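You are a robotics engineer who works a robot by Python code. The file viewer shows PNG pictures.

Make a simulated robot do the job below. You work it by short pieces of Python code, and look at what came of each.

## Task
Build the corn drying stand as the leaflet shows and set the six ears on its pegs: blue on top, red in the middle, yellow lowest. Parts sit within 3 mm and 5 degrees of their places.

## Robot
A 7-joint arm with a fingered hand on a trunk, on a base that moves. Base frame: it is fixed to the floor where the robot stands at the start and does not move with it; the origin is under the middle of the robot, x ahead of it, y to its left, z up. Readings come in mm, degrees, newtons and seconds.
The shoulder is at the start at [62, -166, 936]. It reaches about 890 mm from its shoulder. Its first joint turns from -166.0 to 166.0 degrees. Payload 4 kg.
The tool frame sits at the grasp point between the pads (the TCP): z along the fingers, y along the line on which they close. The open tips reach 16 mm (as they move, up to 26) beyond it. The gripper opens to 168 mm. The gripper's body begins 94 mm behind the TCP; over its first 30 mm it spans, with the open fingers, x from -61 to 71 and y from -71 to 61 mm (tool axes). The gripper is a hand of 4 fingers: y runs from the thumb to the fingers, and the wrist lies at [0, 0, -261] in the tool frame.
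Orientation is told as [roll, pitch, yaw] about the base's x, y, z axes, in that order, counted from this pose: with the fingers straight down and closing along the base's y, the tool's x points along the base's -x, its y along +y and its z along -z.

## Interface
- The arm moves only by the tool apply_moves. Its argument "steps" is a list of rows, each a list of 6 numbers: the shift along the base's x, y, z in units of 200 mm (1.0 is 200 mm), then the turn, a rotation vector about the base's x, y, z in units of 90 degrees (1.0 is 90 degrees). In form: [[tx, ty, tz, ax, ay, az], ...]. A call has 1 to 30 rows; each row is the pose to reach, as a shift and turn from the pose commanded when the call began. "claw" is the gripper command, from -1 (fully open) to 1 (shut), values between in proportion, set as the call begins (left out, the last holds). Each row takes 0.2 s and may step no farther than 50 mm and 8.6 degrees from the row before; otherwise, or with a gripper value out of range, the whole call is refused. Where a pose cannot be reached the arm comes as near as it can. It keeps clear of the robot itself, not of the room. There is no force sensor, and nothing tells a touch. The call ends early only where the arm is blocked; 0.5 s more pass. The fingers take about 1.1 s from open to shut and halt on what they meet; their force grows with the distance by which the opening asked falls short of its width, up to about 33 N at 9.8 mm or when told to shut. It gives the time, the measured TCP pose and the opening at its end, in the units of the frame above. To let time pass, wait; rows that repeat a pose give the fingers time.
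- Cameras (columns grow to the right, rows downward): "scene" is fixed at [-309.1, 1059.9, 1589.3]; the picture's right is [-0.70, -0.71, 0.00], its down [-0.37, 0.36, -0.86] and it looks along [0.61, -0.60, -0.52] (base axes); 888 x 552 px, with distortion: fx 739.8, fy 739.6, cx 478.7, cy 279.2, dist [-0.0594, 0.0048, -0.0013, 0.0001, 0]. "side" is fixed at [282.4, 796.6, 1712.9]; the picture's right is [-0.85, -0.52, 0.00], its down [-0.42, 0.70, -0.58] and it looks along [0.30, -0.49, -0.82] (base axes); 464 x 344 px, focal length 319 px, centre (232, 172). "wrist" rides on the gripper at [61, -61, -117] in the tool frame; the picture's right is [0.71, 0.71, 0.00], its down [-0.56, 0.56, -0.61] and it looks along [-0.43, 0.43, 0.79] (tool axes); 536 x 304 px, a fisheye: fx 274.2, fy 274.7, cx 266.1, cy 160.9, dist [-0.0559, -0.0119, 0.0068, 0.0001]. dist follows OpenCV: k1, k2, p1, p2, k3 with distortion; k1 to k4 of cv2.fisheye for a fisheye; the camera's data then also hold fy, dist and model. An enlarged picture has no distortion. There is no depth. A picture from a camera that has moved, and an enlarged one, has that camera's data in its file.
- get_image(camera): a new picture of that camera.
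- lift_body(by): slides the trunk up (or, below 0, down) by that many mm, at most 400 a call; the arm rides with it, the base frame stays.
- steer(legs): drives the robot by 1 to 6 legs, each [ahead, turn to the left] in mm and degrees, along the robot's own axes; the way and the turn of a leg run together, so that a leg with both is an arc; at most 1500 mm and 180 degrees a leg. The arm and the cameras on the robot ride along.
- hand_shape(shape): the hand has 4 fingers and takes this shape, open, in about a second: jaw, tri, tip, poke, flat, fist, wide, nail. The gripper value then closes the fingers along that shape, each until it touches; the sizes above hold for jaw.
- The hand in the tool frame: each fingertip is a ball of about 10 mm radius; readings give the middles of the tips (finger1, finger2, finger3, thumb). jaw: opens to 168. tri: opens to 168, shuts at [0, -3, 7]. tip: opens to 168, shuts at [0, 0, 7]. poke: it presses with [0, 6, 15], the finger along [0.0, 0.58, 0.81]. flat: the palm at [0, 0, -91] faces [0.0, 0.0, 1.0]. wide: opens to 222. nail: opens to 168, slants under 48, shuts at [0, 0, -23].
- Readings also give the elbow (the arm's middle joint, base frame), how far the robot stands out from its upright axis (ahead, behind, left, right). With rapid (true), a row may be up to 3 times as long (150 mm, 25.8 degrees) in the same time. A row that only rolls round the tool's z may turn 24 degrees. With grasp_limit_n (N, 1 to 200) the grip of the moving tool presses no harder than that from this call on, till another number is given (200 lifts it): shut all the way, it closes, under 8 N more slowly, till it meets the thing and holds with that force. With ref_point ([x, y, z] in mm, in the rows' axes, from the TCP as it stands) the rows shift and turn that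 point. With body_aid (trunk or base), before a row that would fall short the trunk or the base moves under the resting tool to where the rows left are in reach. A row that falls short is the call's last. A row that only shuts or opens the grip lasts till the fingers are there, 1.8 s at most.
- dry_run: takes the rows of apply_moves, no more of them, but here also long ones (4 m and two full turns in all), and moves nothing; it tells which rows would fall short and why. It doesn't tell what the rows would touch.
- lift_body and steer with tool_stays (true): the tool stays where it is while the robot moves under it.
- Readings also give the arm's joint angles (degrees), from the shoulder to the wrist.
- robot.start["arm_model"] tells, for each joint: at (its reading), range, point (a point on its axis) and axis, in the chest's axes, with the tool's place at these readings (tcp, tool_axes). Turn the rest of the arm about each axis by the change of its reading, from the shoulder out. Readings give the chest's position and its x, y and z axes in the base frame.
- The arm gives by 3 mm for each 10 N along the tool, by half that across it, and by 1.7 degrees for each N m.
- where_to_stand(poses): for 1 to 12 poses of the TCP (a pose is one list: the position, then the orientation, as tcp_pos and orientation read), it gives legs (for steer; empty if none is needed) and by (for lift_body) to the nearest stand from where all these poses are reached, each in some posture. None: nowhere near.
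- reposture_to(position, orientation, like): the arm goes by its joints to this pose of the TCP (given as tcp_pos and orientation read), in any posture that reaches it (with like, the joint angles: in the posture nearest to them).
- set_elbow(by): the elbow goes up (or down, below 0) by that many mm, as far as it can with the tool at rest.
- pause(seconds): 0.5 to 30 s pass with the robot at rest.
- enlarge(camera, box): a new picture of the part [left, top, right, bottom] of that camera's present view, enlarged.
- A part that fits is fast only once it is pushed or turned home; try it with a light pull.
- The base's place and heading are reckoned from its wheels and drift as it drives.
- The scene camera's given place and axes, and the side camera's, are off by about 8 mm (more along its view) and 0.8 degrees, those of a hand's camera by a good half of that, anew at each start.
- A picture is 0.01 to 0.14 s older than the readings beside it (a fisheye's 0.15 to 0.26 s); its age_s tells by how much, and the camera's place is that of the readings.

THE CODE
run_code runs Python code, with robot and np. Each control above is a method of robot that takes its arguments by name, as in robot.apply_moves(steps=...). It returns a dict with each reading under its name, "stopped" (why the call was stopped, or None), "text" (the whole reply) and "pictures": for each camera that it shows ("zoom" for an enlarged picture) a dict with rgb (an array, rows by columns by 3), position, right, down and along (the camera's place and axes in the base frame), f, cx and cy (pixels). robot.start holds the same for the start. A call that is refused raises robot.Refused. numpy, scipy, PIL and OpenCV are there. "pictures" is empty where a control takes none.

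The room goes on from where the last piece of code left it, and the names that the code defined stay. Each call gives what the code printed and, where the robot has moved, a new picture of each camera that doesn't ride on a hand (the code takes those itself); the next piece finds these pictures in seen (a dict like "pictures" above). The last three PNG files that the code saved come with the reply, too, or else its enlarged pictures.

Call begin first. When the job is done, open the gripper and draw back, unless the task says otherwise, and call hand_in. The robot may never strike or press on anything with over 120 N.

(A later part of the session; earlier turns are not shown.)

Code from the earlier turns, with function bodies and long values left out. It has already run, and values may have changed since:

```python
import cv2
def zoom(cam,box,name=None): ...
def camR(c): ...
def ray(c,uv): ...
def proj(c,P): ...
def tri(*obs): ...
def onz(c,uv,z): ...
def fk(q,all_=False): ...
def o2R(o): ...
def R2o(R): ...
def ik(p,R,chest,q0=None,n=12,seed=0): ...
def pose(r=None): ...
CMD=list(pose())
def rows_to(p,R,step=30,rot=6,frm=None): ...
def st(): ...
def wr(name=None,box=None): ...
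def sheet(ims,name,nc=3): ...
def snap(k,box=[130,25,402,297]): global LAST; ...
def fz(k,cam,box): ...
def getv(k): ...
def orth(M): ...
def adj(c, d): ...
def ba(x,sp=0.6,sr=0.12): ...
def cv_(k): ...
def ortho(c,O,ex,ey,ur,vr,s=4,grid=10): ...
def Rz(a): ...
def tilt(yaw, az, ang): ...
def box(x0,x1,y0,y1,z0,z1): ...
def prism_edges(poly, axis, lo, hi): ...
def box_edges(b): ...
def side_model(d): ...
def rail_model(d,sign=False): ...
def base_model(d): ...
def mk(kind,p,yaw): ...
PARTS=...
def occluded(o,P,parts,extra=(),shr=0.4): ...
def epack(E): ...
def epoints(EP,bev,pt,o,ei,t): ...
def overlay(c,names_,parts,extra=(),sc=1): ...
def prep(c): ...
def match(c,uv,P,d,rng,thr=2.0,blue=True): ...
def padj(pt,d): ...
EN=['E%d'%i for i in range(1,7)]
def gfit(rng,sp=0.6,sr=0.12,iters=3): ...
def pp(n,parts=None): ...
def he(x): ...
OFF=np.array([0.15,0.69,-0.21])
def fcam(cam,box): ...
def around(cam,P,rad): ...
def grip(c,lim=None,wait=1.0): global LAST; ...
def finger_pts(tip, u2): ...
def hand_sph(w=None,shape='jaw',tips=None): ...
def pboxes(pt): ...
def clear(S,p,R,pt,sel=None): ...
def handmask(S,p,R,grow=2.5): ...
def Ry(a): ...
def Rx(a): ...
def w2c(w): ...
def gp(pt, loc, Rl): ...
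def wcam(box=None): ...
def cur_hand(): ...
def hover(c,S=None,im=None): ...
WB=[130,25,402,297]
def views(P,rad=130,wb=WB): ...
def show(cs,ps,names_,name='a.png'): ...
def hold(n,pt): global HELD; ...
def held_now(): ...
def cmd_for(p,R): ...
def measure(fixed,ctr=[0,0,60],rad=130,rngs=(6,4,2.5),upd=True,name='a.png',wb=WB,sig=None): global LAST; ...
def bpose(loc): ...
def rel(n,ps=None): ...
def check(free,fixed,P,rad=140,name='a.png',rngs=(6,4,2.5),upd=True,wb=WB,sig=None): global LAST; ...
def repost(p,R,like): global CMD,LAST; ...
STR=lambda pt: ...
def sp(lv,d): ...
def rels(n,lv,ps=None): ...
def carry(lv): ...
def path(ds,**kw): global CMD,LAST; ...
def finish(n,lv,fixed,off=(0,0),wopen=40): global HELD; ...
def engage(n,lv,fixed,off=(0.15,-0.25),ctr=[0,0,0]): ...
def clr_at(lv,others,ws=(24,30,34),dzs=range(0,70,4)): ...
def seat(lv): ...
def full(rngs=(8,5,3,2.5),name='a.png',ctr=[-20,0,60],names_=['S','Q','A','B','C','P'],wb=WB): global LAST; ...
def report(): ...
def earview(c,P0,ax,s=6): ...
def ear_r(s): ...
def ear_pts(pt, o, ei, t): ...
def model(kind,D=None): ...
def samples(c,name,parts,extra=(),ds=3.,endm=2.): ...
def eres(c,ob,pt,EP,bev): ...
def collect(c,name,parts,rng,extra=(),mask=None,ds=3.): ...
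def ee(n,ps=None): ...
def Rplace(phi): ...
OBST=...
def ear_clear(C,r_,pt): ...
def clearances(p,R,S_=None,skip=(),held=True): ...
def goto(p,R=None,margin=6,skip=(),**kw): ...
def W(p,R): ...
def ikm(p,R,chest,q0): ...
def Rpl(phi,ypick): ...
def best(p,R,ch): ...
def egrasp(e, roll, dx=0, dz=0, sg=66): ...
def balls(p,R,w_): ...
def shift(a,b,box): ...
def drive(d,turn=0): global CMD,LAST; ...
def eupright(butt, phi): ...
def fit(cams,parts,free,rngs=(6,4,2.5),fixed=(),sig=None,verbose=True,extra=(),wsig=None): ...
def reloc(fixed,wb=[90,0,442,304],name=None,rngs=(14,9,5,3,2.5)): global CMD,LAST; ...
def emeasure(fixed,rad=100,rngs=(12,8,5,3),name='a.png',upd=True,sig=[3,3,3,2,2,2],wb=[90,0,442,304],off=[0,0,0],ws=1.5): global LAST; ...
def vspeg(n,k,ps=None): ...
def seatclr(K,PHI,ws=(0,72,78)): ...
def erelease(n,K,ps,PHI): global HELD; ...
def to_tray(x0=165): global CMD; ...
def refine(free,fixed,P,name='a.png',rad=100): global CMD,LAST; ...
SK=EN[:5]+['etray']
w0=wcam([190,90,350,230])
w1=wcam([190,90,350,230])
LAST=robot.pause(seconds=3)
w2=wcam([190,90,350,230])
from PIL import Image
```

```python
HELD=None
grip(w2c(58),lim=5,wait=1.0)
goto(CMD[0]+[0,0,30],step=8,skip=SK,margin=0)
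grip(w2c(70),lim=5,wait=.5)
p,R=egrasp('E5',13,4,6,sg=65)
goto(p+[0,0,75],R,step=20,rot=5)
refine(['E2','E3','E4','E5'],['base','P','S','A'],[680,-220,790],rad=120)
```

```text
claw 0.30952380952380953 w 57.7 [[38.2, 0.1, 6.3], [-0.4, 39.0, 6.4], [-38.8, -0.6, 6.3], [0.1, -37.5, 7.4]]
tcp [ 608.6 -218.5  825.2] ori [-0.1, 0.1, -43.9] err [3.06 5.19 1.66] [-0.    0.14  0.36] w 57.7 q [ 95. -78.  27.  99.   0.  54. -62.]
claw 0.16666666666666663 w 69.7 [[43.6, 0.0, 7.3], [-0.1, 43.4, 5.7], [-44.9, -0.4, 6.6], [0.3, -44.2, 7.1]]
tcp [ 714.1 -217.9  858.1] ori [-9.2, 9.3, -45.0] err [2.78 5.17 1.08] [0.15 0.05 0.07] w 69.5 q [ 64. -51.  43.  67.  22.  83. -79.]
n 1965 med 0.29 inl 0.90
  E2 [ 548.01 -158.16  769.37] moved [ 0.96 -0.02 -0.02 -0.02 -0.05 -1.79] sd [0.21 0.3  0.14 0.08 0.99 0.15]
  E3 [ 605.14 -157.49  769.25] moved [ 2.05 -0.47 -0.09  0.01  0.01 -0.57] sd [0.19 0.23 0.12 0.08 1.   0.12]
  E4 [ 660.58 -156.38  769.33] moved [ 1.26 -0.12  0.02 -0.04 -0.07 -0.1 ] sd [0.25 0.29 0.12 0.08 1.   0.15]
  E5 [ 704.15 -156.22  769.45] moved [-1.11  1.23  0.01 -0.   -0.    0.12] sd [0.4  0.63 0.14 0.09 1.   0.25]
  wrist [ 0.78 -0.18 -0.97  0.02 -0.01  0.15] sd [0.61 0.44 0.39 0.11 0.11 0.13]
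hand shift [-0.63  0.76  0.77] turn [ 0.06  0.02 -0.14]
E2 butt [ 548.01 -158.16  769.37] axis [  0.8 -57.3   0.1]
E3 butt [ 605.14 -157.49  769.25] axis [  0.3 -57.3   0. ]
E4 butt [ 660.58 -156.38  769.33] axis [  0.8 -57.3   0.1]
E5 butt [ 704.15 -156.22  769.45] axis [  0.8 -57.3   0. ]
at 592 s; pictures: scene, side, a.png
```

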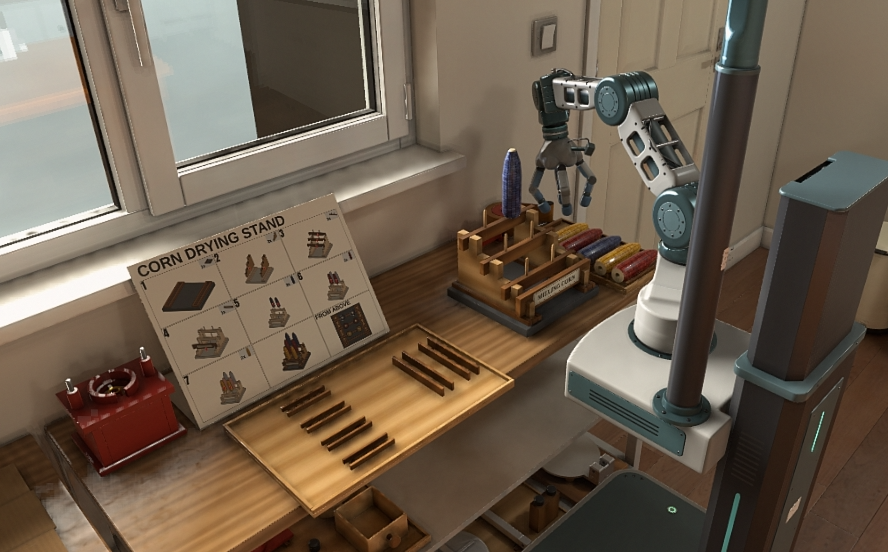

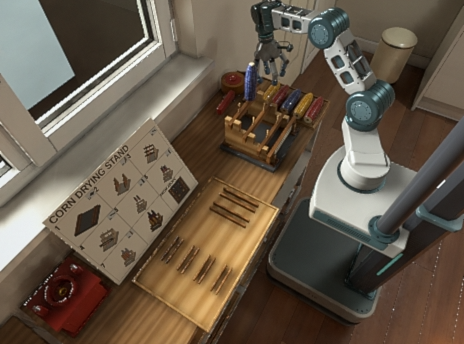

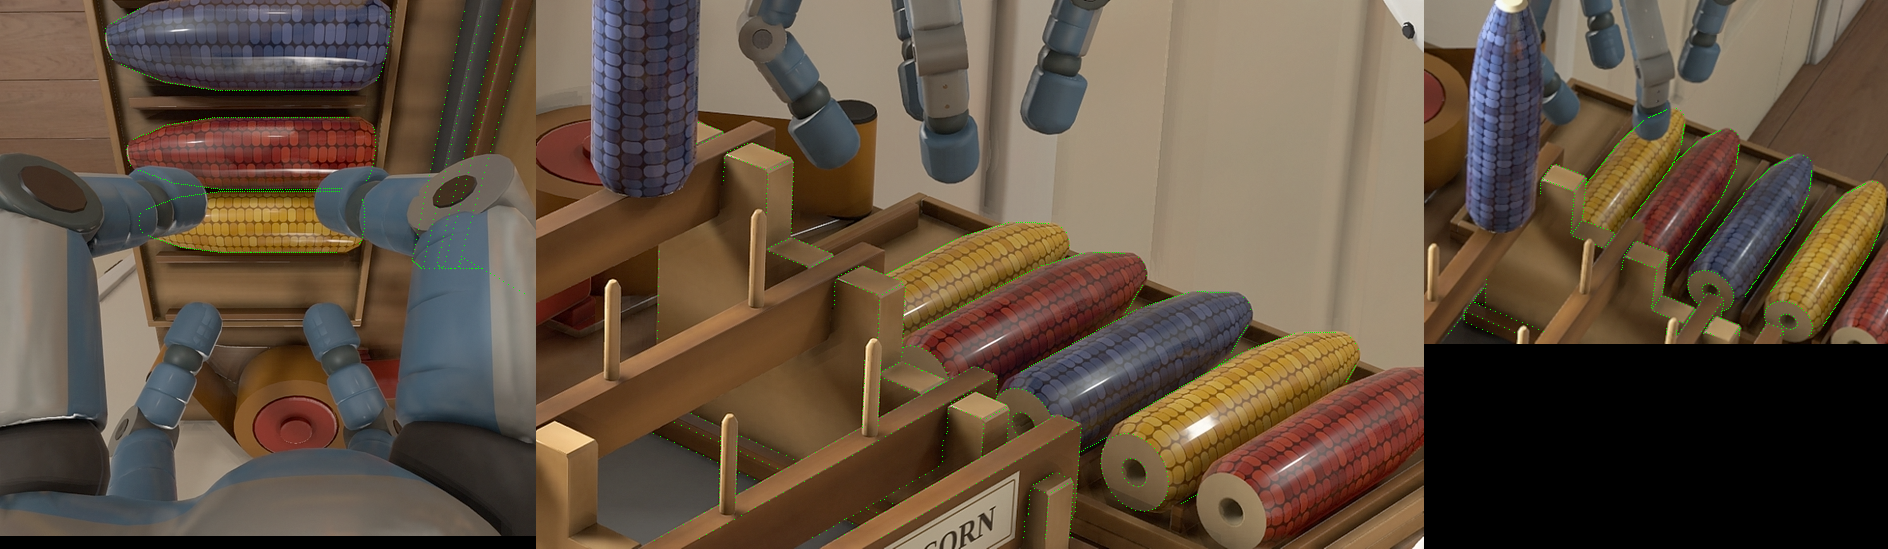

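```python
mid=(PARTS['E4']['p'][0]+PARTS['E5']['p'][0])/2
dx=mid+30.3-PARTS['E5']['p'][0]; print(mid,dx)
p,R=egrasp('E5',13,dx,5.5,sg=65)
goto(p+[0,0,20],R,step=12,skip=SK)
goto(p+[0,0,8],R,step=3,skip=SK)
goto(p,R,step=1.5,skip=SK)
LAST=robot.pause(seconds=.5); print(LAST['fingertips'])
refine(['E3','E4','E5'],['base','P','S','A'],[700,-220,790],rad=100)
```

```text
682.3609274334235 8.515187437270015
tcp [ 717.7 -218.6  802.1] ori [-9.5, 9.2, -45.0] err [2.84 3.16 0.57] [-0.13  0.19 -0.  ] w 69.5 q [ 69. -56.  51.  65.  13.  77. -70.]
tcp [ 716.6 -217.5  792.3] ori [-9.5, 9.2, -45.0] err [1.74 4.26 2.77] [-0.13  0.19 -0.  ] w 70.0 q [ 69. -56.  52.  65.  12.  76. -69.]
tcp [ 716.8 -217.6  782.7] ori [-9.7, 9.3, -45.1] err [1.94 4.16 1.17] [-0.19  0.4  -0.07] w 70.8 q [ 69. -56.  52.  65.  11.  75. -68.]
[[44.8, 0.2, 7.4], [0.0, 45.5, 6.3], [-44.9, -0.4, 6.6], [0.8, -44.8, 7.4]]
n 1158 med 0.40 inl 0.82
  E3 [ 603.1  -158.18  769.32] moved [-2.04 -0.69  0.07 -0.04 -0.03  0.09] sd [0.21 0.3  0.13 0.08 1.   0.13]
  E4 [ 661.76 -155.15  769.32] moved [ 1.19  1.23 -0.01  0.01  0.   -0.87] sd [0.31 0.42 0.13 0.09 1.   0.18]
  E5 [ 706.24 -156.47  769.41] moved [ 2.09 -0.25 -0.04  0.02  0.02 -0.68] sd [0.41 0.84 0.14 0.09 1.   0.26]
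  wrist [ 0.01  1.29 -1.26 -0.02 -0.06  0.21] sd [0.59 0.36 0.32 0.12 0.11 0.14]
hand shift [ 0.67 -0.11  1.71] turn [ 0.03 -0.02 -0.21]
E3 butt [ 603.1  -158.18  769.32] axis [  0.4 -57.3   0.1]
E4 butt [ 661.76 -155.15  769.32] axis [ -0.1 -57.3   0.1]
E5 butt [ 706.24 -156.47  769.41] axis [  0.1 -57.3   0. ]
at 597 s; pictures: scene, side, a.png
```

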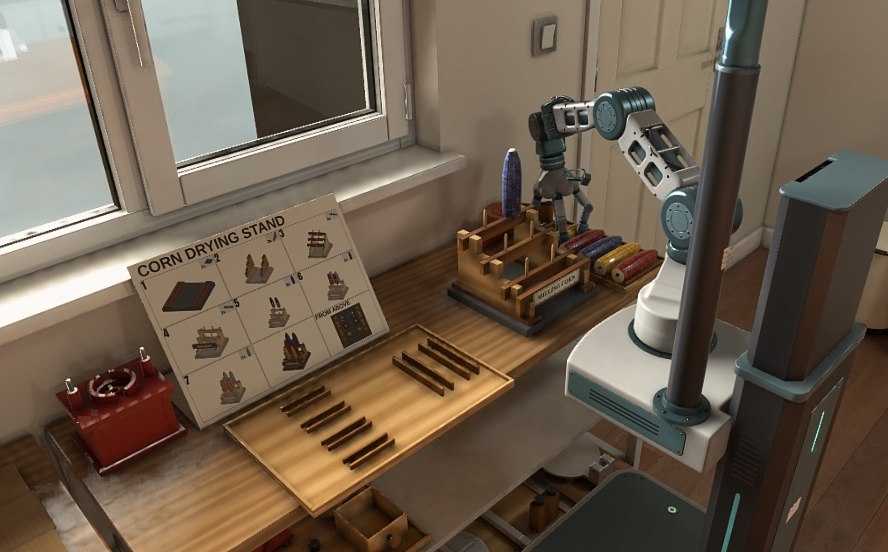

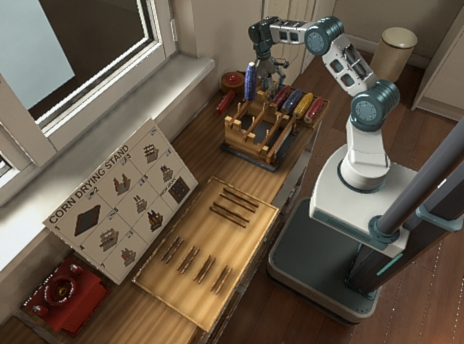

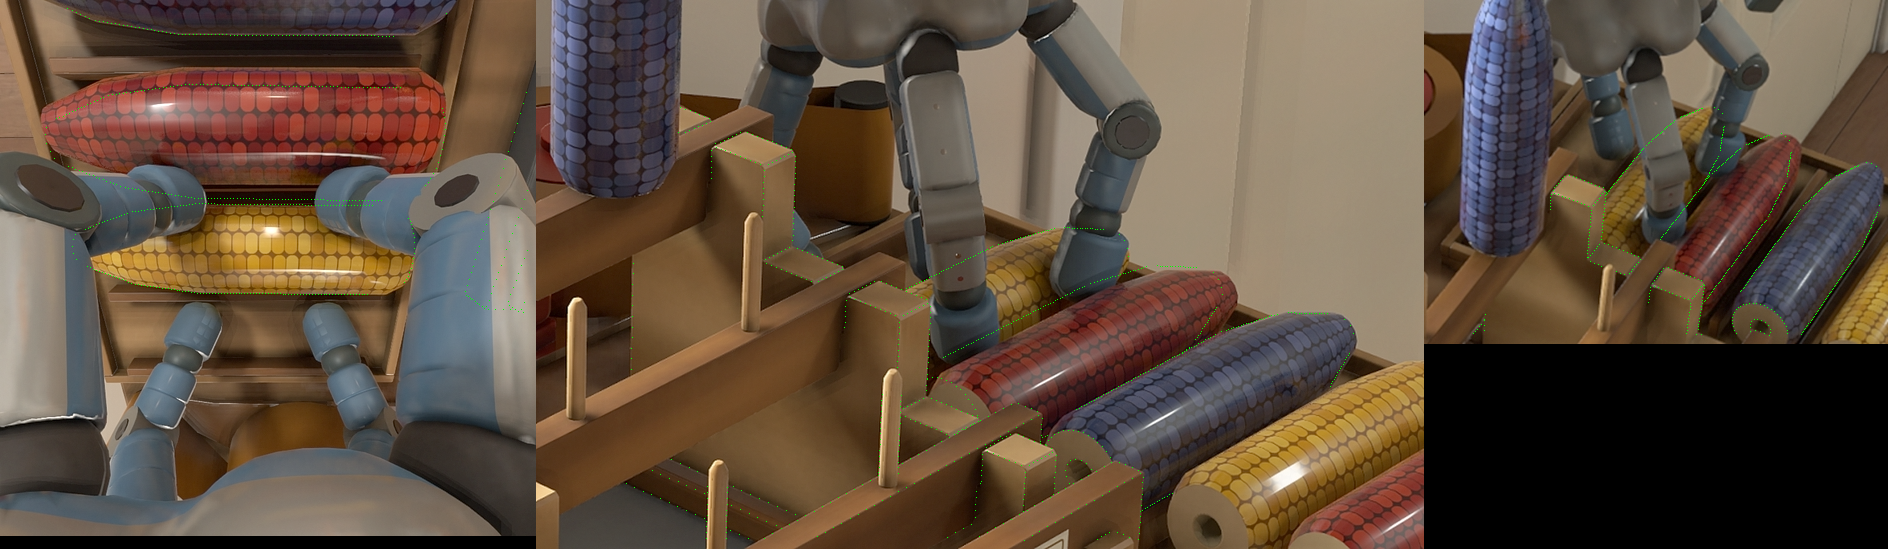

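```python
PARTS['E4']['p']=np.array([654,-156.4,769.35]); PARTS['E5']['p']=np.array([707,-156.4,769.4])
refine(['E3','E4','E5'],['base','P','S','A'],[700,-220,790],rad=100)
tp=np.array(LAST['fingertips'])@CMD[1].T+CMD[0]+OFF; print(tp)
```

```text
n 1251 med 0.34 inl 0.89
  E3 [ 602.38 -158.03  769.46] moved [-0.71  0.15  0.14 -0.08 -0.06 -0.07] sd [0.21 0.29 0.12 0.07 1.   0.12]
  E4 [ 655.01 -156.47  769.22] moved [ 1.01 -0.07 -0.13  0.04  0.01  0.55] sd [0.22 0.31 0.12 0.08 1.   0.12]
  E5 [ 706.34 -157.33  769.38] moved [-0.66 -0.93 -0.02  0.01  0.   -0.15] sd [0.35 0.56 0.14 0.09 1.   0.21]
  wrist [-0.17 -0.14 -0.45 -0.03 -0.09  0.31] sd [0.53 0.33 0.28 0.12 0.11 0.13]
hand shift [-0.27 -0.36  0.37] turn [ 0.05 -0.03 -0.31]
E3 butt [ 602.38 -158.03  769.46] axis [  0.4 -57.3   0.2]
E4 butt [ 655.01 -156.47  769.22] axis [  0.5 -57.3   0. ]
E5 butt [ 706.34 -157.33  769.38] axis [ -0.1 -57.3  -0. ]
[[ 682.59 -190.17  783.28]
 [ 744.9  -188.96  770.02]
 [ 745.02 -253.17  769.89]
 [ 684.46 -253.08  783.87]]
at 598 s; pictures: scene, side, a.png
```

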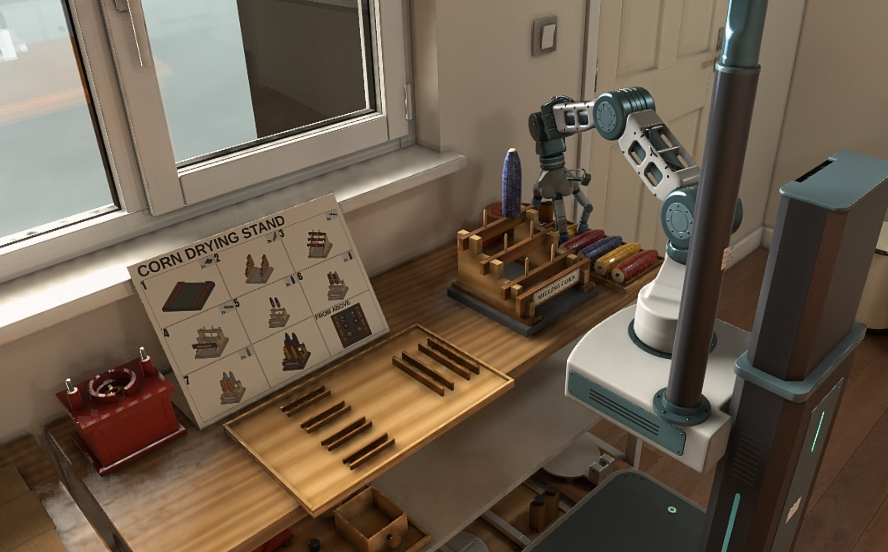

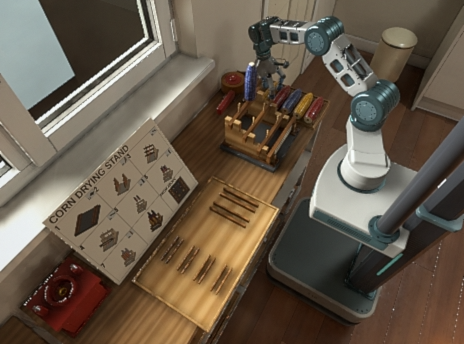

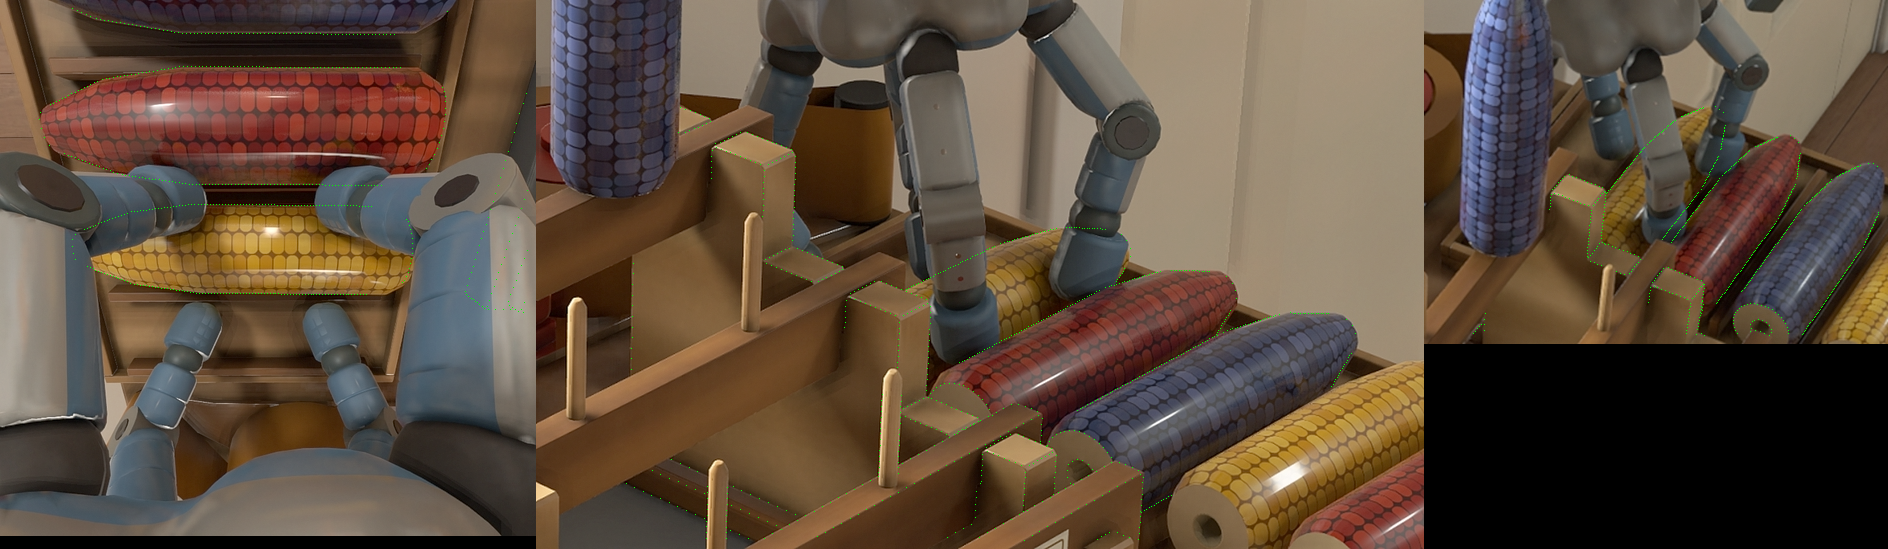

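```python
def tipsw():
    return np.array(LAST['fingertips'])@CMD[1].T+CMD[0]+OFF
goto(CMD[0]+[-3,0,0],step=1.5,skip=SK)
grip(w2c(63),lim=5,wait=.5)
goto(CMD[0]+[-3,0,-1],step=1.5,skip=SK)
print(tipsw())
grip(1,lim=5,wait=1); grip(1,lim=10,wait=.5)
print(tipsw())
hold('E5',PARTS['E5'])
w0=wcam([190,90,350,230])
goto(CMD[0]+[0,0,8],step=3,skip=SK,margin=0)
LAST=robot.pause(seconds=.5)
w1=wcam([190,90,350,230])
LAST=robot.pause(seconds=2)
w2=wcam([190,90,350,230])
print(shift(w0,w1,(200,200,340,340)),shift(w1,w2,(200,200,340,340)))
print(LAST['gripper_width'],LAST['fingertips'])
Image.fromarray(np.hstack([w0['rgb'],w1['rgb'],w2['rgb']])).save('a.png')
```

```text
tcp [ 715.4 -216.4  782.1] ori [-9.3, 9.1, -44.9] err [ 3.14  5.83 -1.51] [-0.06 -0.02  0.06] w 70.7 q [ 70. -57.  52.  66.  11.  74. -68.]
claw 0.25 w 65.5 [[37.6, -0.1, 5.3], [-0.7, 38.4, 6.3], [-43.3, 0.4, 5.7], [0.6, -40.2, 5.9]]
tcp [ 713.3 -218.9  781.9] ori [-9.3, 8.7, -44.6] err [ 4.04  3.33 -0.71] [-0.34 -0.3   0.36] w 65.5 q [ 70. -58.  52.  67.  10.  73. -68.]
[[ 681.89 -195.4   783.23]
 [ 734.57 -194.54  770.04]
 [ 738.65 -251.48  769.89]
 [ 680.36 -249.94  783.14]]
claw 1 w 65.5 [[37.6, -0.1, 5.3], [-0.7, 38.4, 6.3], [-43.3, 0.4, 5.7], [0.6, -40.2, 5.9]]
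claw 1 w 62.1 [[36.0, 0.4, 4.9], [-0.1, 38.3, 4.7], [-38.0, 0.4, 4.7], [0.8, -37.5, 4.9]]
[[ 683.43 -196.15  783.29]
 [ 734.44 -194.18  771.71]
 [ 735.17 -247.78  771.71]
 [ 682.28 -247.86  783.72]]
tcp [ 712.6 -218.8  788.5] ori [-9.5, 9.2, -45.0] err [ 3.34  3.43 -2.11] [-0.13  0.19 -0.  ] w 62.2 q [ 70. -57.  51.  67.  11.  74. -68.]
((-2.5824162283088157, -1.1447882430127692), 0.7727373487051622) ((-1.9163839168144676, -0.9991127512867877), 0.7104148971445766)
60.8 [[35.3, 0.2, 5.3], [-0.1, 38.3, 4.7], [-38.2, 0.8, 6.0], [0.8, -37.5, 4.9]]
at 611 s; pictures: scene, side, a.png
```

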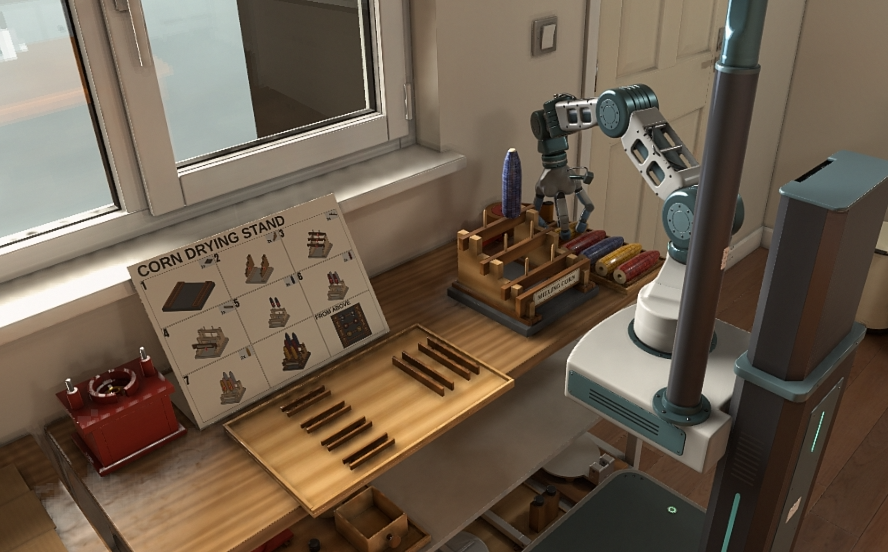

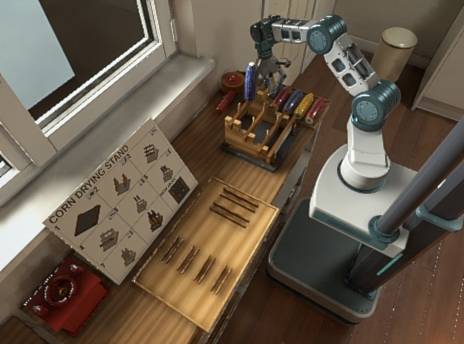

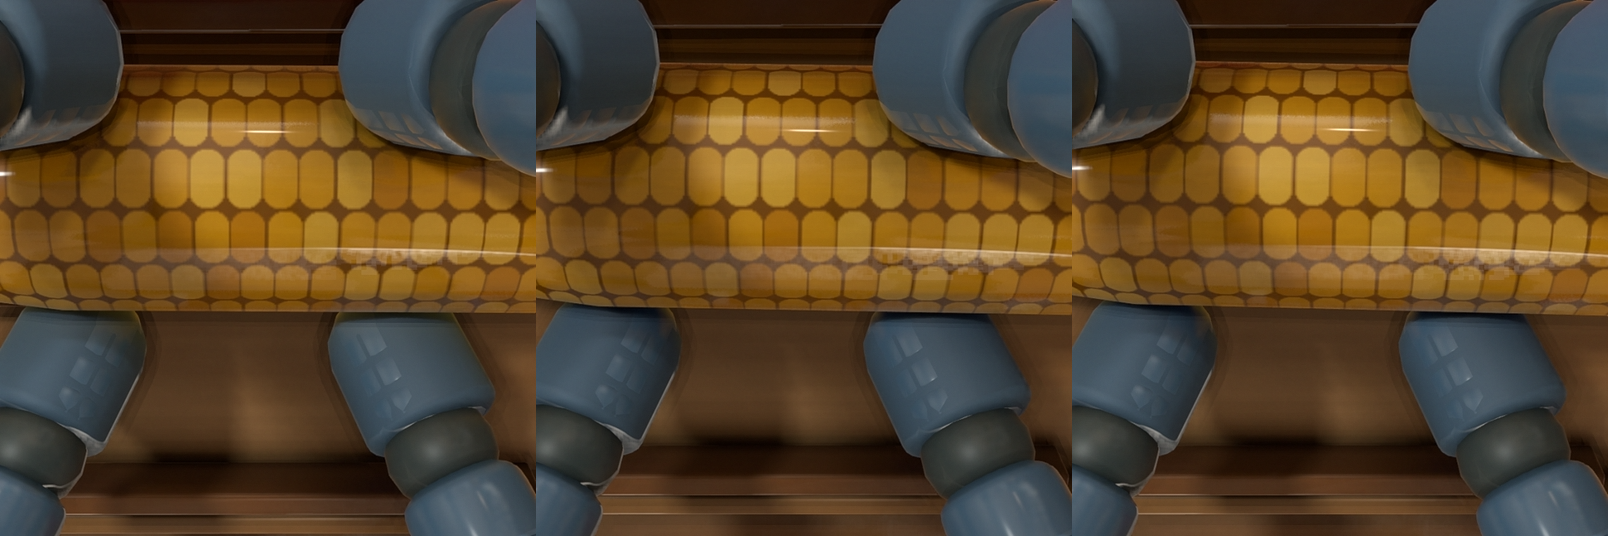

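```python
goto(CMD[0]+[0,0,14],step=5,skip=SK,margin=0)
goto(CMD[0]+[53.5,0,0],step=12,skip=SK,margin=3)
ps,cs=emeasure(['base','P','A','E4','E3'],rad=100)
print(ps['E5']['p'],np.degrees(ps['E5']['R'][:,2]))
```

```text
tcp [ 712.2 -217.1  803.6] ori [-9.5, 9.2, -45.0] err [ 2.94  5.13 -1.01] [-0.13  0.19 -0.  ] w 60.8 q [ 70. -57.  49.  67.  12.  76. -69.]
tcp [ 764.9 -217.7  802. ] ori [-9.5, 9.2, -45.0] err [ 2.14  4.53 -2.61] [-0.13  0.19 -0.  ] w 62.3 q [ 55. -42.  56.  54.  21.  81. -79.]
n 815 med 0.44 inl 0.74
  E5 [ 758.24 -153.61  790.96] moved [-1.6   3.72 -0.42  1.41 -0.    1.29] sd [0.75 0.83 0.94 0.6  2.   0.48]
  wrist [-0.91 -1.14  0.55  0.08 -0.2   0.1 ] sd [0.68 0.52 0.44 0.18 0.15 0.14]
in hand: s at TCP 67.7 axis point [ 0.05  0.44 15.43] tips [35.3, 37.2, 38.2, 37.5]
[ 758.24 -153.61  790.96] [  1.24 -57.27  -1.41]
at 614 s; pictures: scene, side, a.png
```

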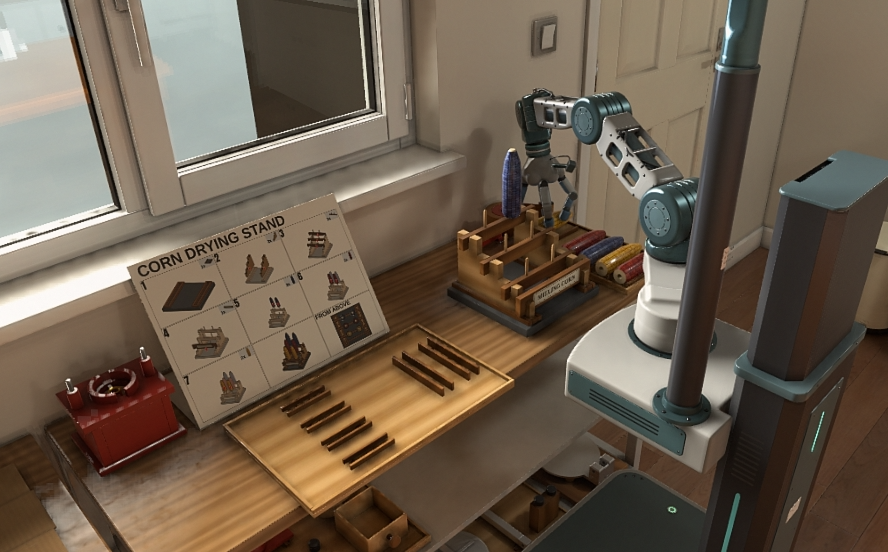

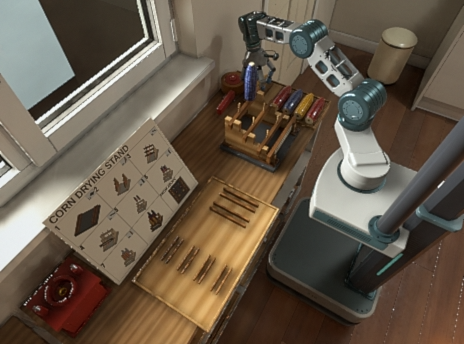

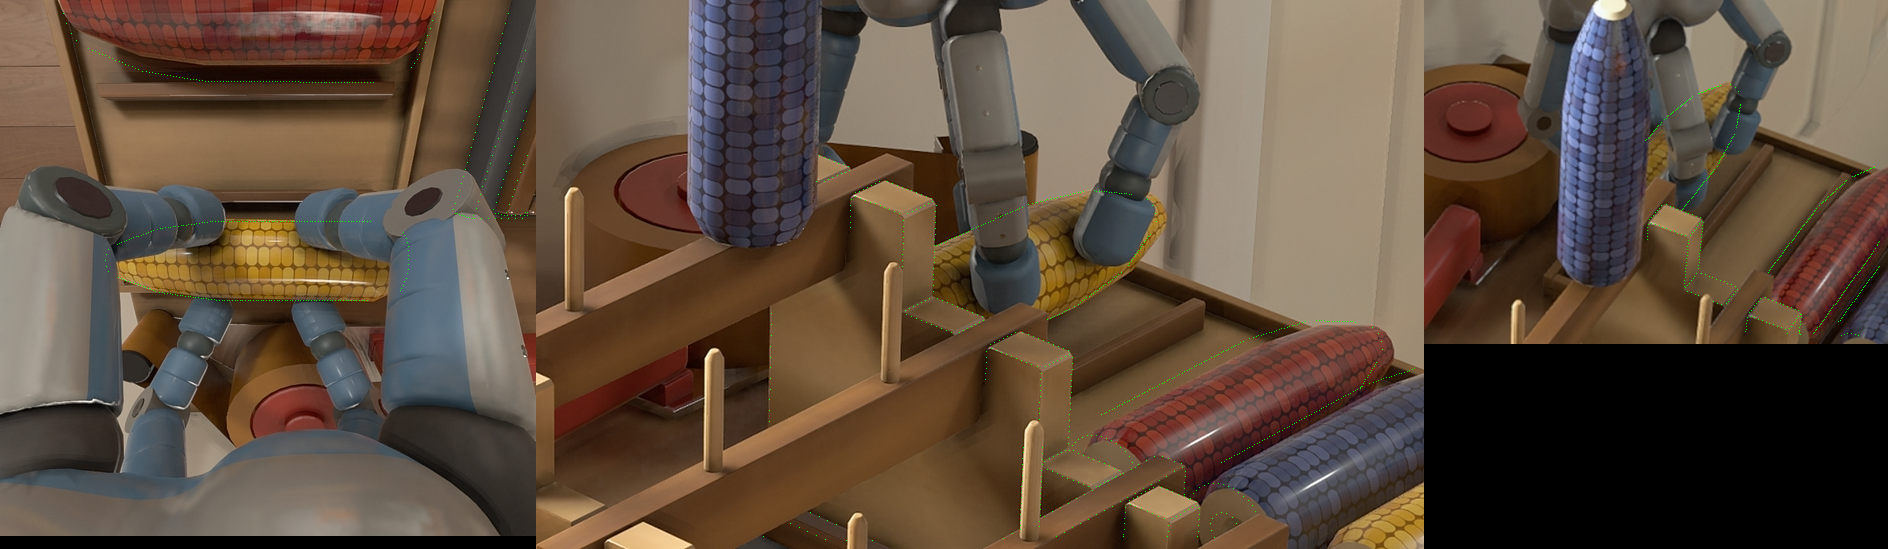

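```python
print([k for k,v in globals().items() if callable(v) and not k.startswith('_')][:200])
print(OBST.keys(), OBST.get('etray'))
PARTS['E4']['p'][0]=648; PARTS['E3']['p'][0]=598; PARTS['E2']['p'][0]=546
ps,cs=check(['E1','E2','E3','E4'],['base','P','S','A','B'],np.array([630,-220,770.]),160,sig={e:[4,2,.15,.1,1,1.5] for e in EN},rngs=(10,6,3),wb=[100,0,432,300])
```

```text
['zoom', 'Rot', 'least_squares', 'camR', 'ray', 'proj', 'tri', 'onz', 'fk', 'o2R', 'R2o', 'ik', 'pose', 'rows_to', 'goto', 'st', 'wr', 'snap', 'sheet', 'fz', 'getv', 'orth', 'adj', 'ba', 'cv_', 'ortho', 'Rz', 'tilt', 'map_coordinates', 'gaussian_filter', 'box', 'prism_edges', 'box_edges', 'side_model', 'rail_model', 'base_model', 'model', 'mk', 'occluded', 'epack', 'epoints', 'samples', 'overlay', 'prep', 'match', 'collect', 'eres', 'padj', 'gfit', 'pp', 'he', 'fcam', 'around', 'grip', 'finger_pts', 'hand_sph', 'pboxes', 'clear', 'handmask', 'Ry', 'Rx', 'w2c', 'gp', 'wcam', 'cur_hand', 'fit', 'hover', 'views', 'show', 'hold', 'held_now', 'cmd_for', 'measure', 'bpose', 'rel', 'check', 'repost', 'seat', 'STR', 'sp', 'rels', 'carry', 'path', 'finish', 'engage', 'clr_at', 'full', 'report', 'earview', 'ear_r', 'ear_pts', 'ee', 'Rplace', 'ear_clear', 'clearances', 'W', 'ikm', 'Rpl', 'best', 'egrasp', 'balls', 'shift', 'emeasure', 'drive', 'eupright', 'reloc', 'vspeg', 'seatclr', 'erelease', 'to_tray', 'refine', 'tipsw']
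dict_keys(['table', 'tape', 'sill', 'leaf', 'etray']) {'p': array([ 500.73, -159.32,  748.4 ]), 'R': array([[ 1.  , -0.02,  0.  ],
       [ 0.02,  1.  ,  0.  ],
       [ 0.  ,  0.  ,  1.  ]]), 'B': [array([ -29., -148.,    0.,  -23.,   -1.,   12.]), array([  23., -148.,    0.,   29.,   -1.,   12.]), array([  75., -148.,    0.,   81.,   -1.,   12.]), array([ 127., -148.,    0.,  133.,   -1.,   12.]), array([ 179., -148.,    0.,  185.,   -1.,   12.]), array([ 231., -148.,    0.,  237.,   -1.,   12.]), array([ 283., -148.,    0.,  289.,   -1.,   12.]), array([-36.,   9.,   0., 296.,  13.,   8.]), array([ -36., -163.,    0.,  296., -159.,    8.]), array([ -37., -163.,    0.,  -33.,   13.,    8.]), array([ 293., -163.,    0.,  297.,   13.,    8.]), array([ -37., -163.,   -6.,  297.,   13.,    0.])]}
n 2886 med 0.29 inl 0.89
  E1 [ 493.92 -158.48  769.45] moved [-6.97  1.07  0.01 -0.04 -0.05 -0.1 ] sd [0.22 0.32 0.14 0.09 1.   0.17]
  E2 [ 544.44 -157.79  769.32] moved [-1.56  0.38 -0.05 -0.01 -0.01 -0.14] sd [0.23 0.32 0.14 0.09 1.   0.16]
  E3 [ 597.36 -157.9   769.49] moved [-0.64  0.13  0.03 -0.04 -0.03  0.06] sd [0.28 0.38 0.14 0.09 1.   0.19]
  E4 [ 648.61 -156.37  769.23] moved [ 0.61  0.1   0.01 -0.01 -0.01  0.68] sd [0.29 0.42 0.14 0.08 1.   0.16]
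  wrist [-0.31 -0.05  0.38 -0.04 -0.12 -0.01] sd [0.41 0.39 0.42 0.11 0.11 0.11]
at 614 s; pictures: scene, side, a.png
```

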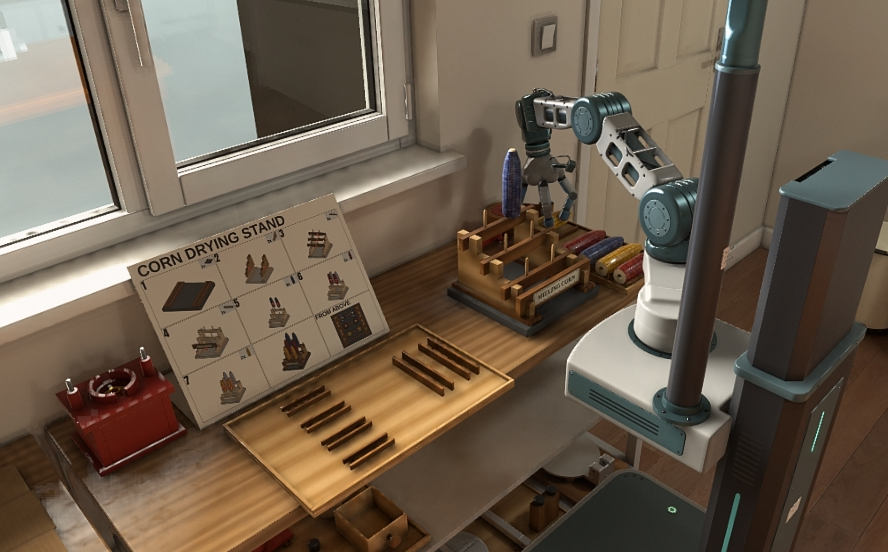

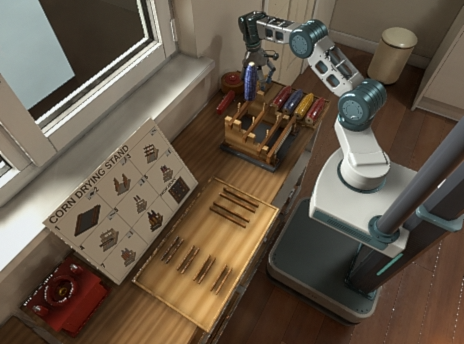

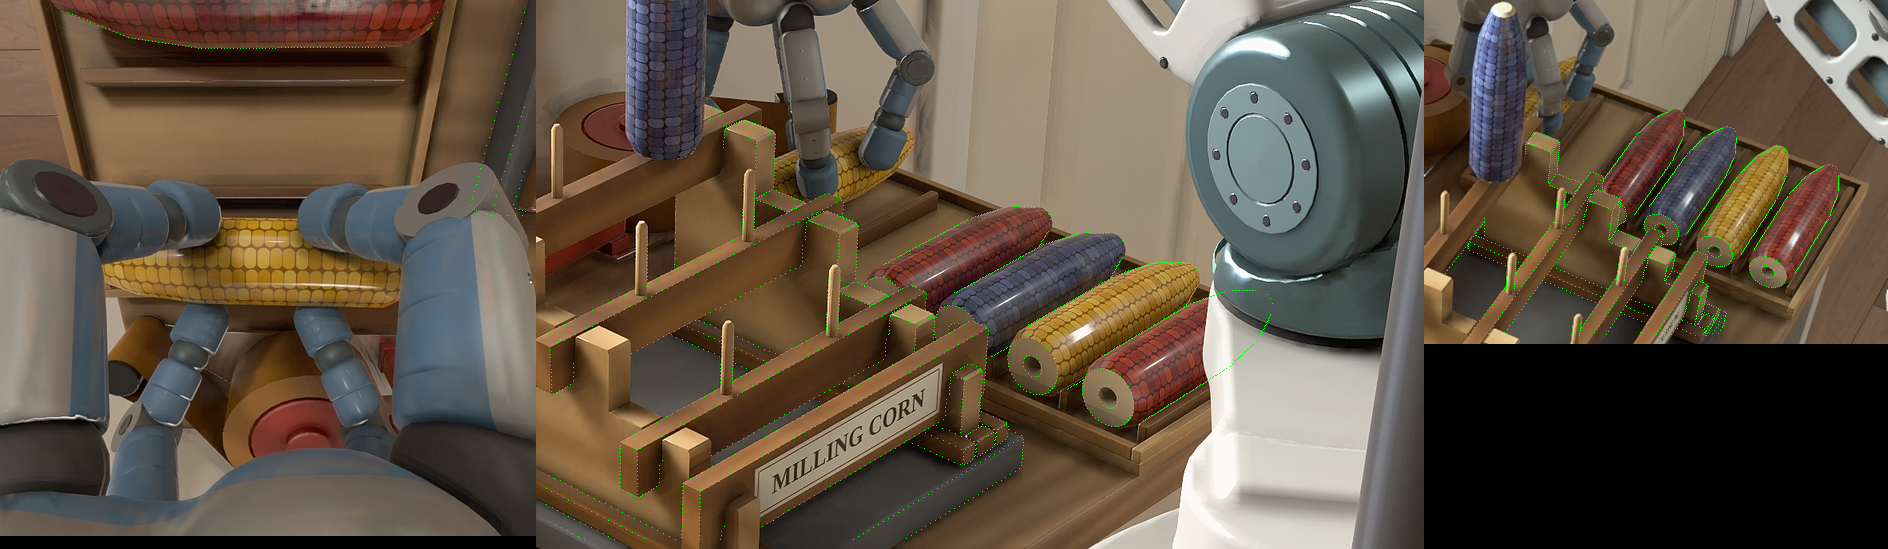

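```python
def drawtray(c,T,col=(0,255,0),im=None):
    im=np.clip(255*(c['rgb']/255.)**0.7,0,255).astype(np.uint8) if im is None else im
    for b in T['B'][:-1]:
        z=b[5]; cn=np.array([[b[0],b[1],z],[b[3],b[1],z],[b[3],b[4],z],[b[0],b[4],z]])@T['R'].T+T['p']
        for i in range(4):
            n=int(np.linalg.norm(cn[i]-cn[(i+1)%4])/2)+2
            for u in proj(c,np.linspace(cn[i],cn[(i+1)%4],n)):
                if 0<=u[0]<im.shape[1]-1 and 0<=u[1]<im.shape[0]-1: im[int(round(u[1])),int(round(u[0]))]=col
    return im
T0=OBST['etray']; T1=dict(T0,p=T0['p']+[-5,0,0])
ims=[drawtray(c,T1,(255,0,255),drawtray(c,T0)) for c in cs]
Image.fromarray(cv2.resize(ims[0],None,fx=2,fy=2,interpolation=cv2.INTER_NEAREST)).save('a.png')
Image.fromarray(cv2.resize(ims[1][150:520,280:720],None,fx=3,fy=3,interpolation=cv2.INTER_NEAREST)).save('b.png')
```

```text
at 614 s; pictures: a.png, b.png
```

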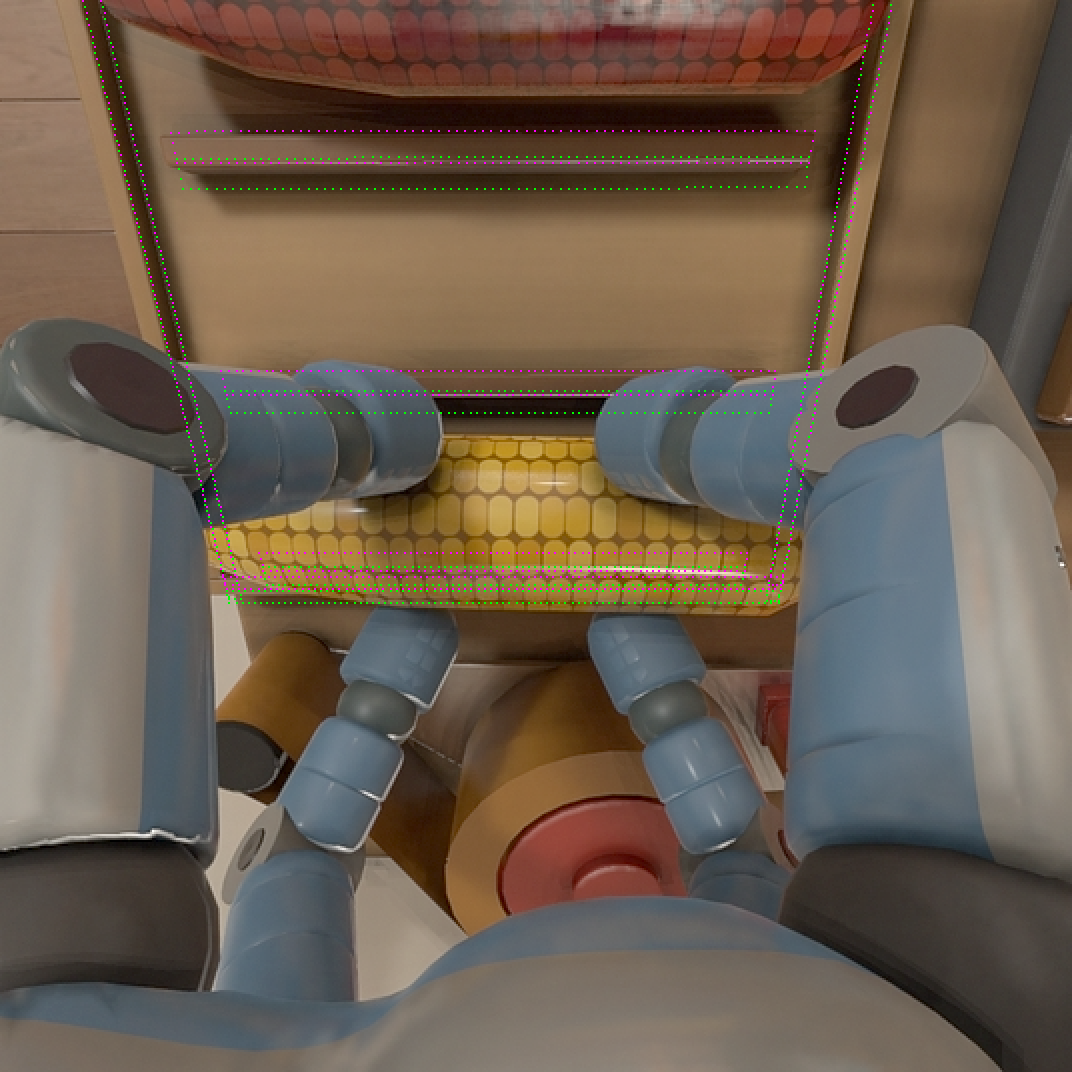

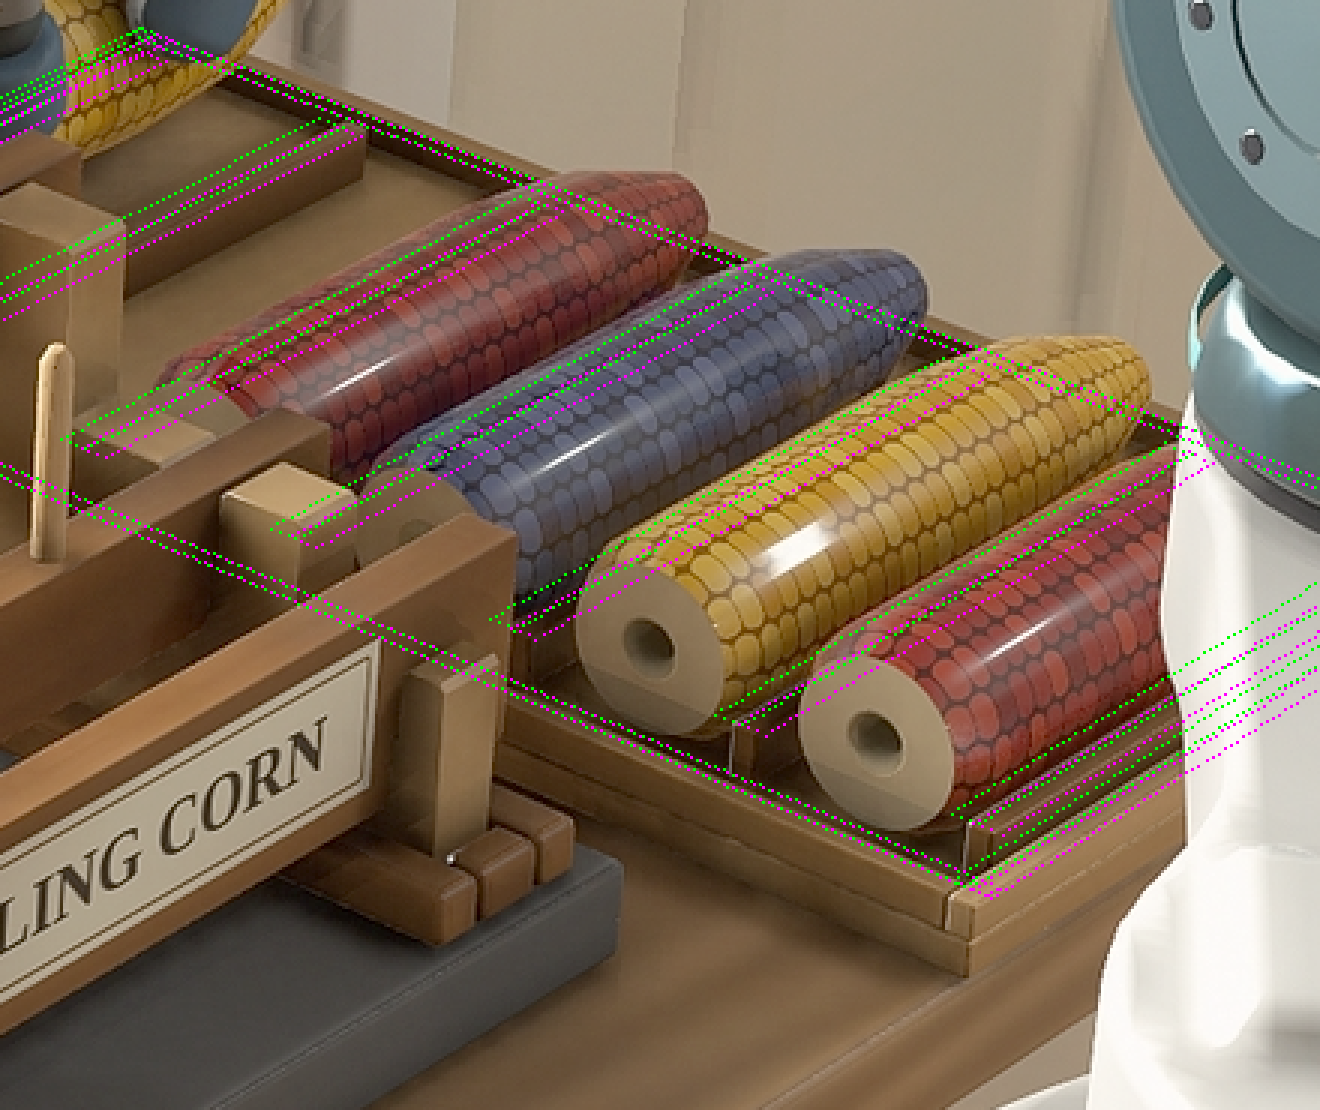

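```python
OBST['etray']=dict(T0,p=T0['p']+[-4.7,0,0])
goto(CMD[0]+[-2,-2,-10],step=5,skip=SK,margin=0)
goto(CMD[0]+[0,0,-10],step=2.5,skip=SK,margin=0)
PARTS['E5']=held_now(); HELD=None
grip(w2c(72),lim=5,wait=1.0)
print(tipsw())
assert min(np.hypot(*t[:2]) for t in LAST['fingertips'])>42
goto(CMD[0]+[4,0,15],step=4,skip=SK); goto(CMD[0]+[0,0,40],step=15,skip=SK)
p,R=egrasp('E4',13,4,6,sg=65)
goto(p+[0,0,70],R,step=20,rot=5)
PARTS['E5']['p'][2]=769.4; PARTS['E5']['R']=PARTS['E4']['R'].copy()
refine(['E3','E4','E5'],['base','P','S','A'],[680,-220,790],rad=120)
```

```text
tcp [ 763.3 -219.2  793.1] ori [-9.5, 9.2, -45.0] err [ 2.54  5.03 -1.51] [-0.13  0.19 -0.  ] w 63.0 q [ 57. -44.  58.  53.  20.  81. -78.]
tcp [ 764.4 -219.4  783.2] ori [-9.6, 9.2, -45.0] err [ 3.64  4.83 -1.41] [-0.2   0.26  0.01] w 63.2 q [ 58. -45.  59.  53.  18.  80. -76.]
claw 0.1428571428571429 w 69.0 [[37.9, 0.1, 5.4], [-0.5, 39.9, 5.4], [-43.1, 0.2, 5.9], [1.1, -41.2, 6.1]]
[[ 733.29 -197.05  785.15]
 [ 787.15 -195.32  772.71]
 [ 789.83 -253.48  771.76]
 [ 730.79 -252.31  785.18]]
Traceback (most recent call last):
  File "code102", line 7, in <module>
    assert min(np.hypot(*t[:2]) for t in LAST['fingertips'])>42
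           ^^^^^^^^^^^^^^^^^^^^^^^^^^^^^^^^^^^^^^^^^^^^^^^^^^^^
AssertionError
at 619 s; pictures: scene, side
```

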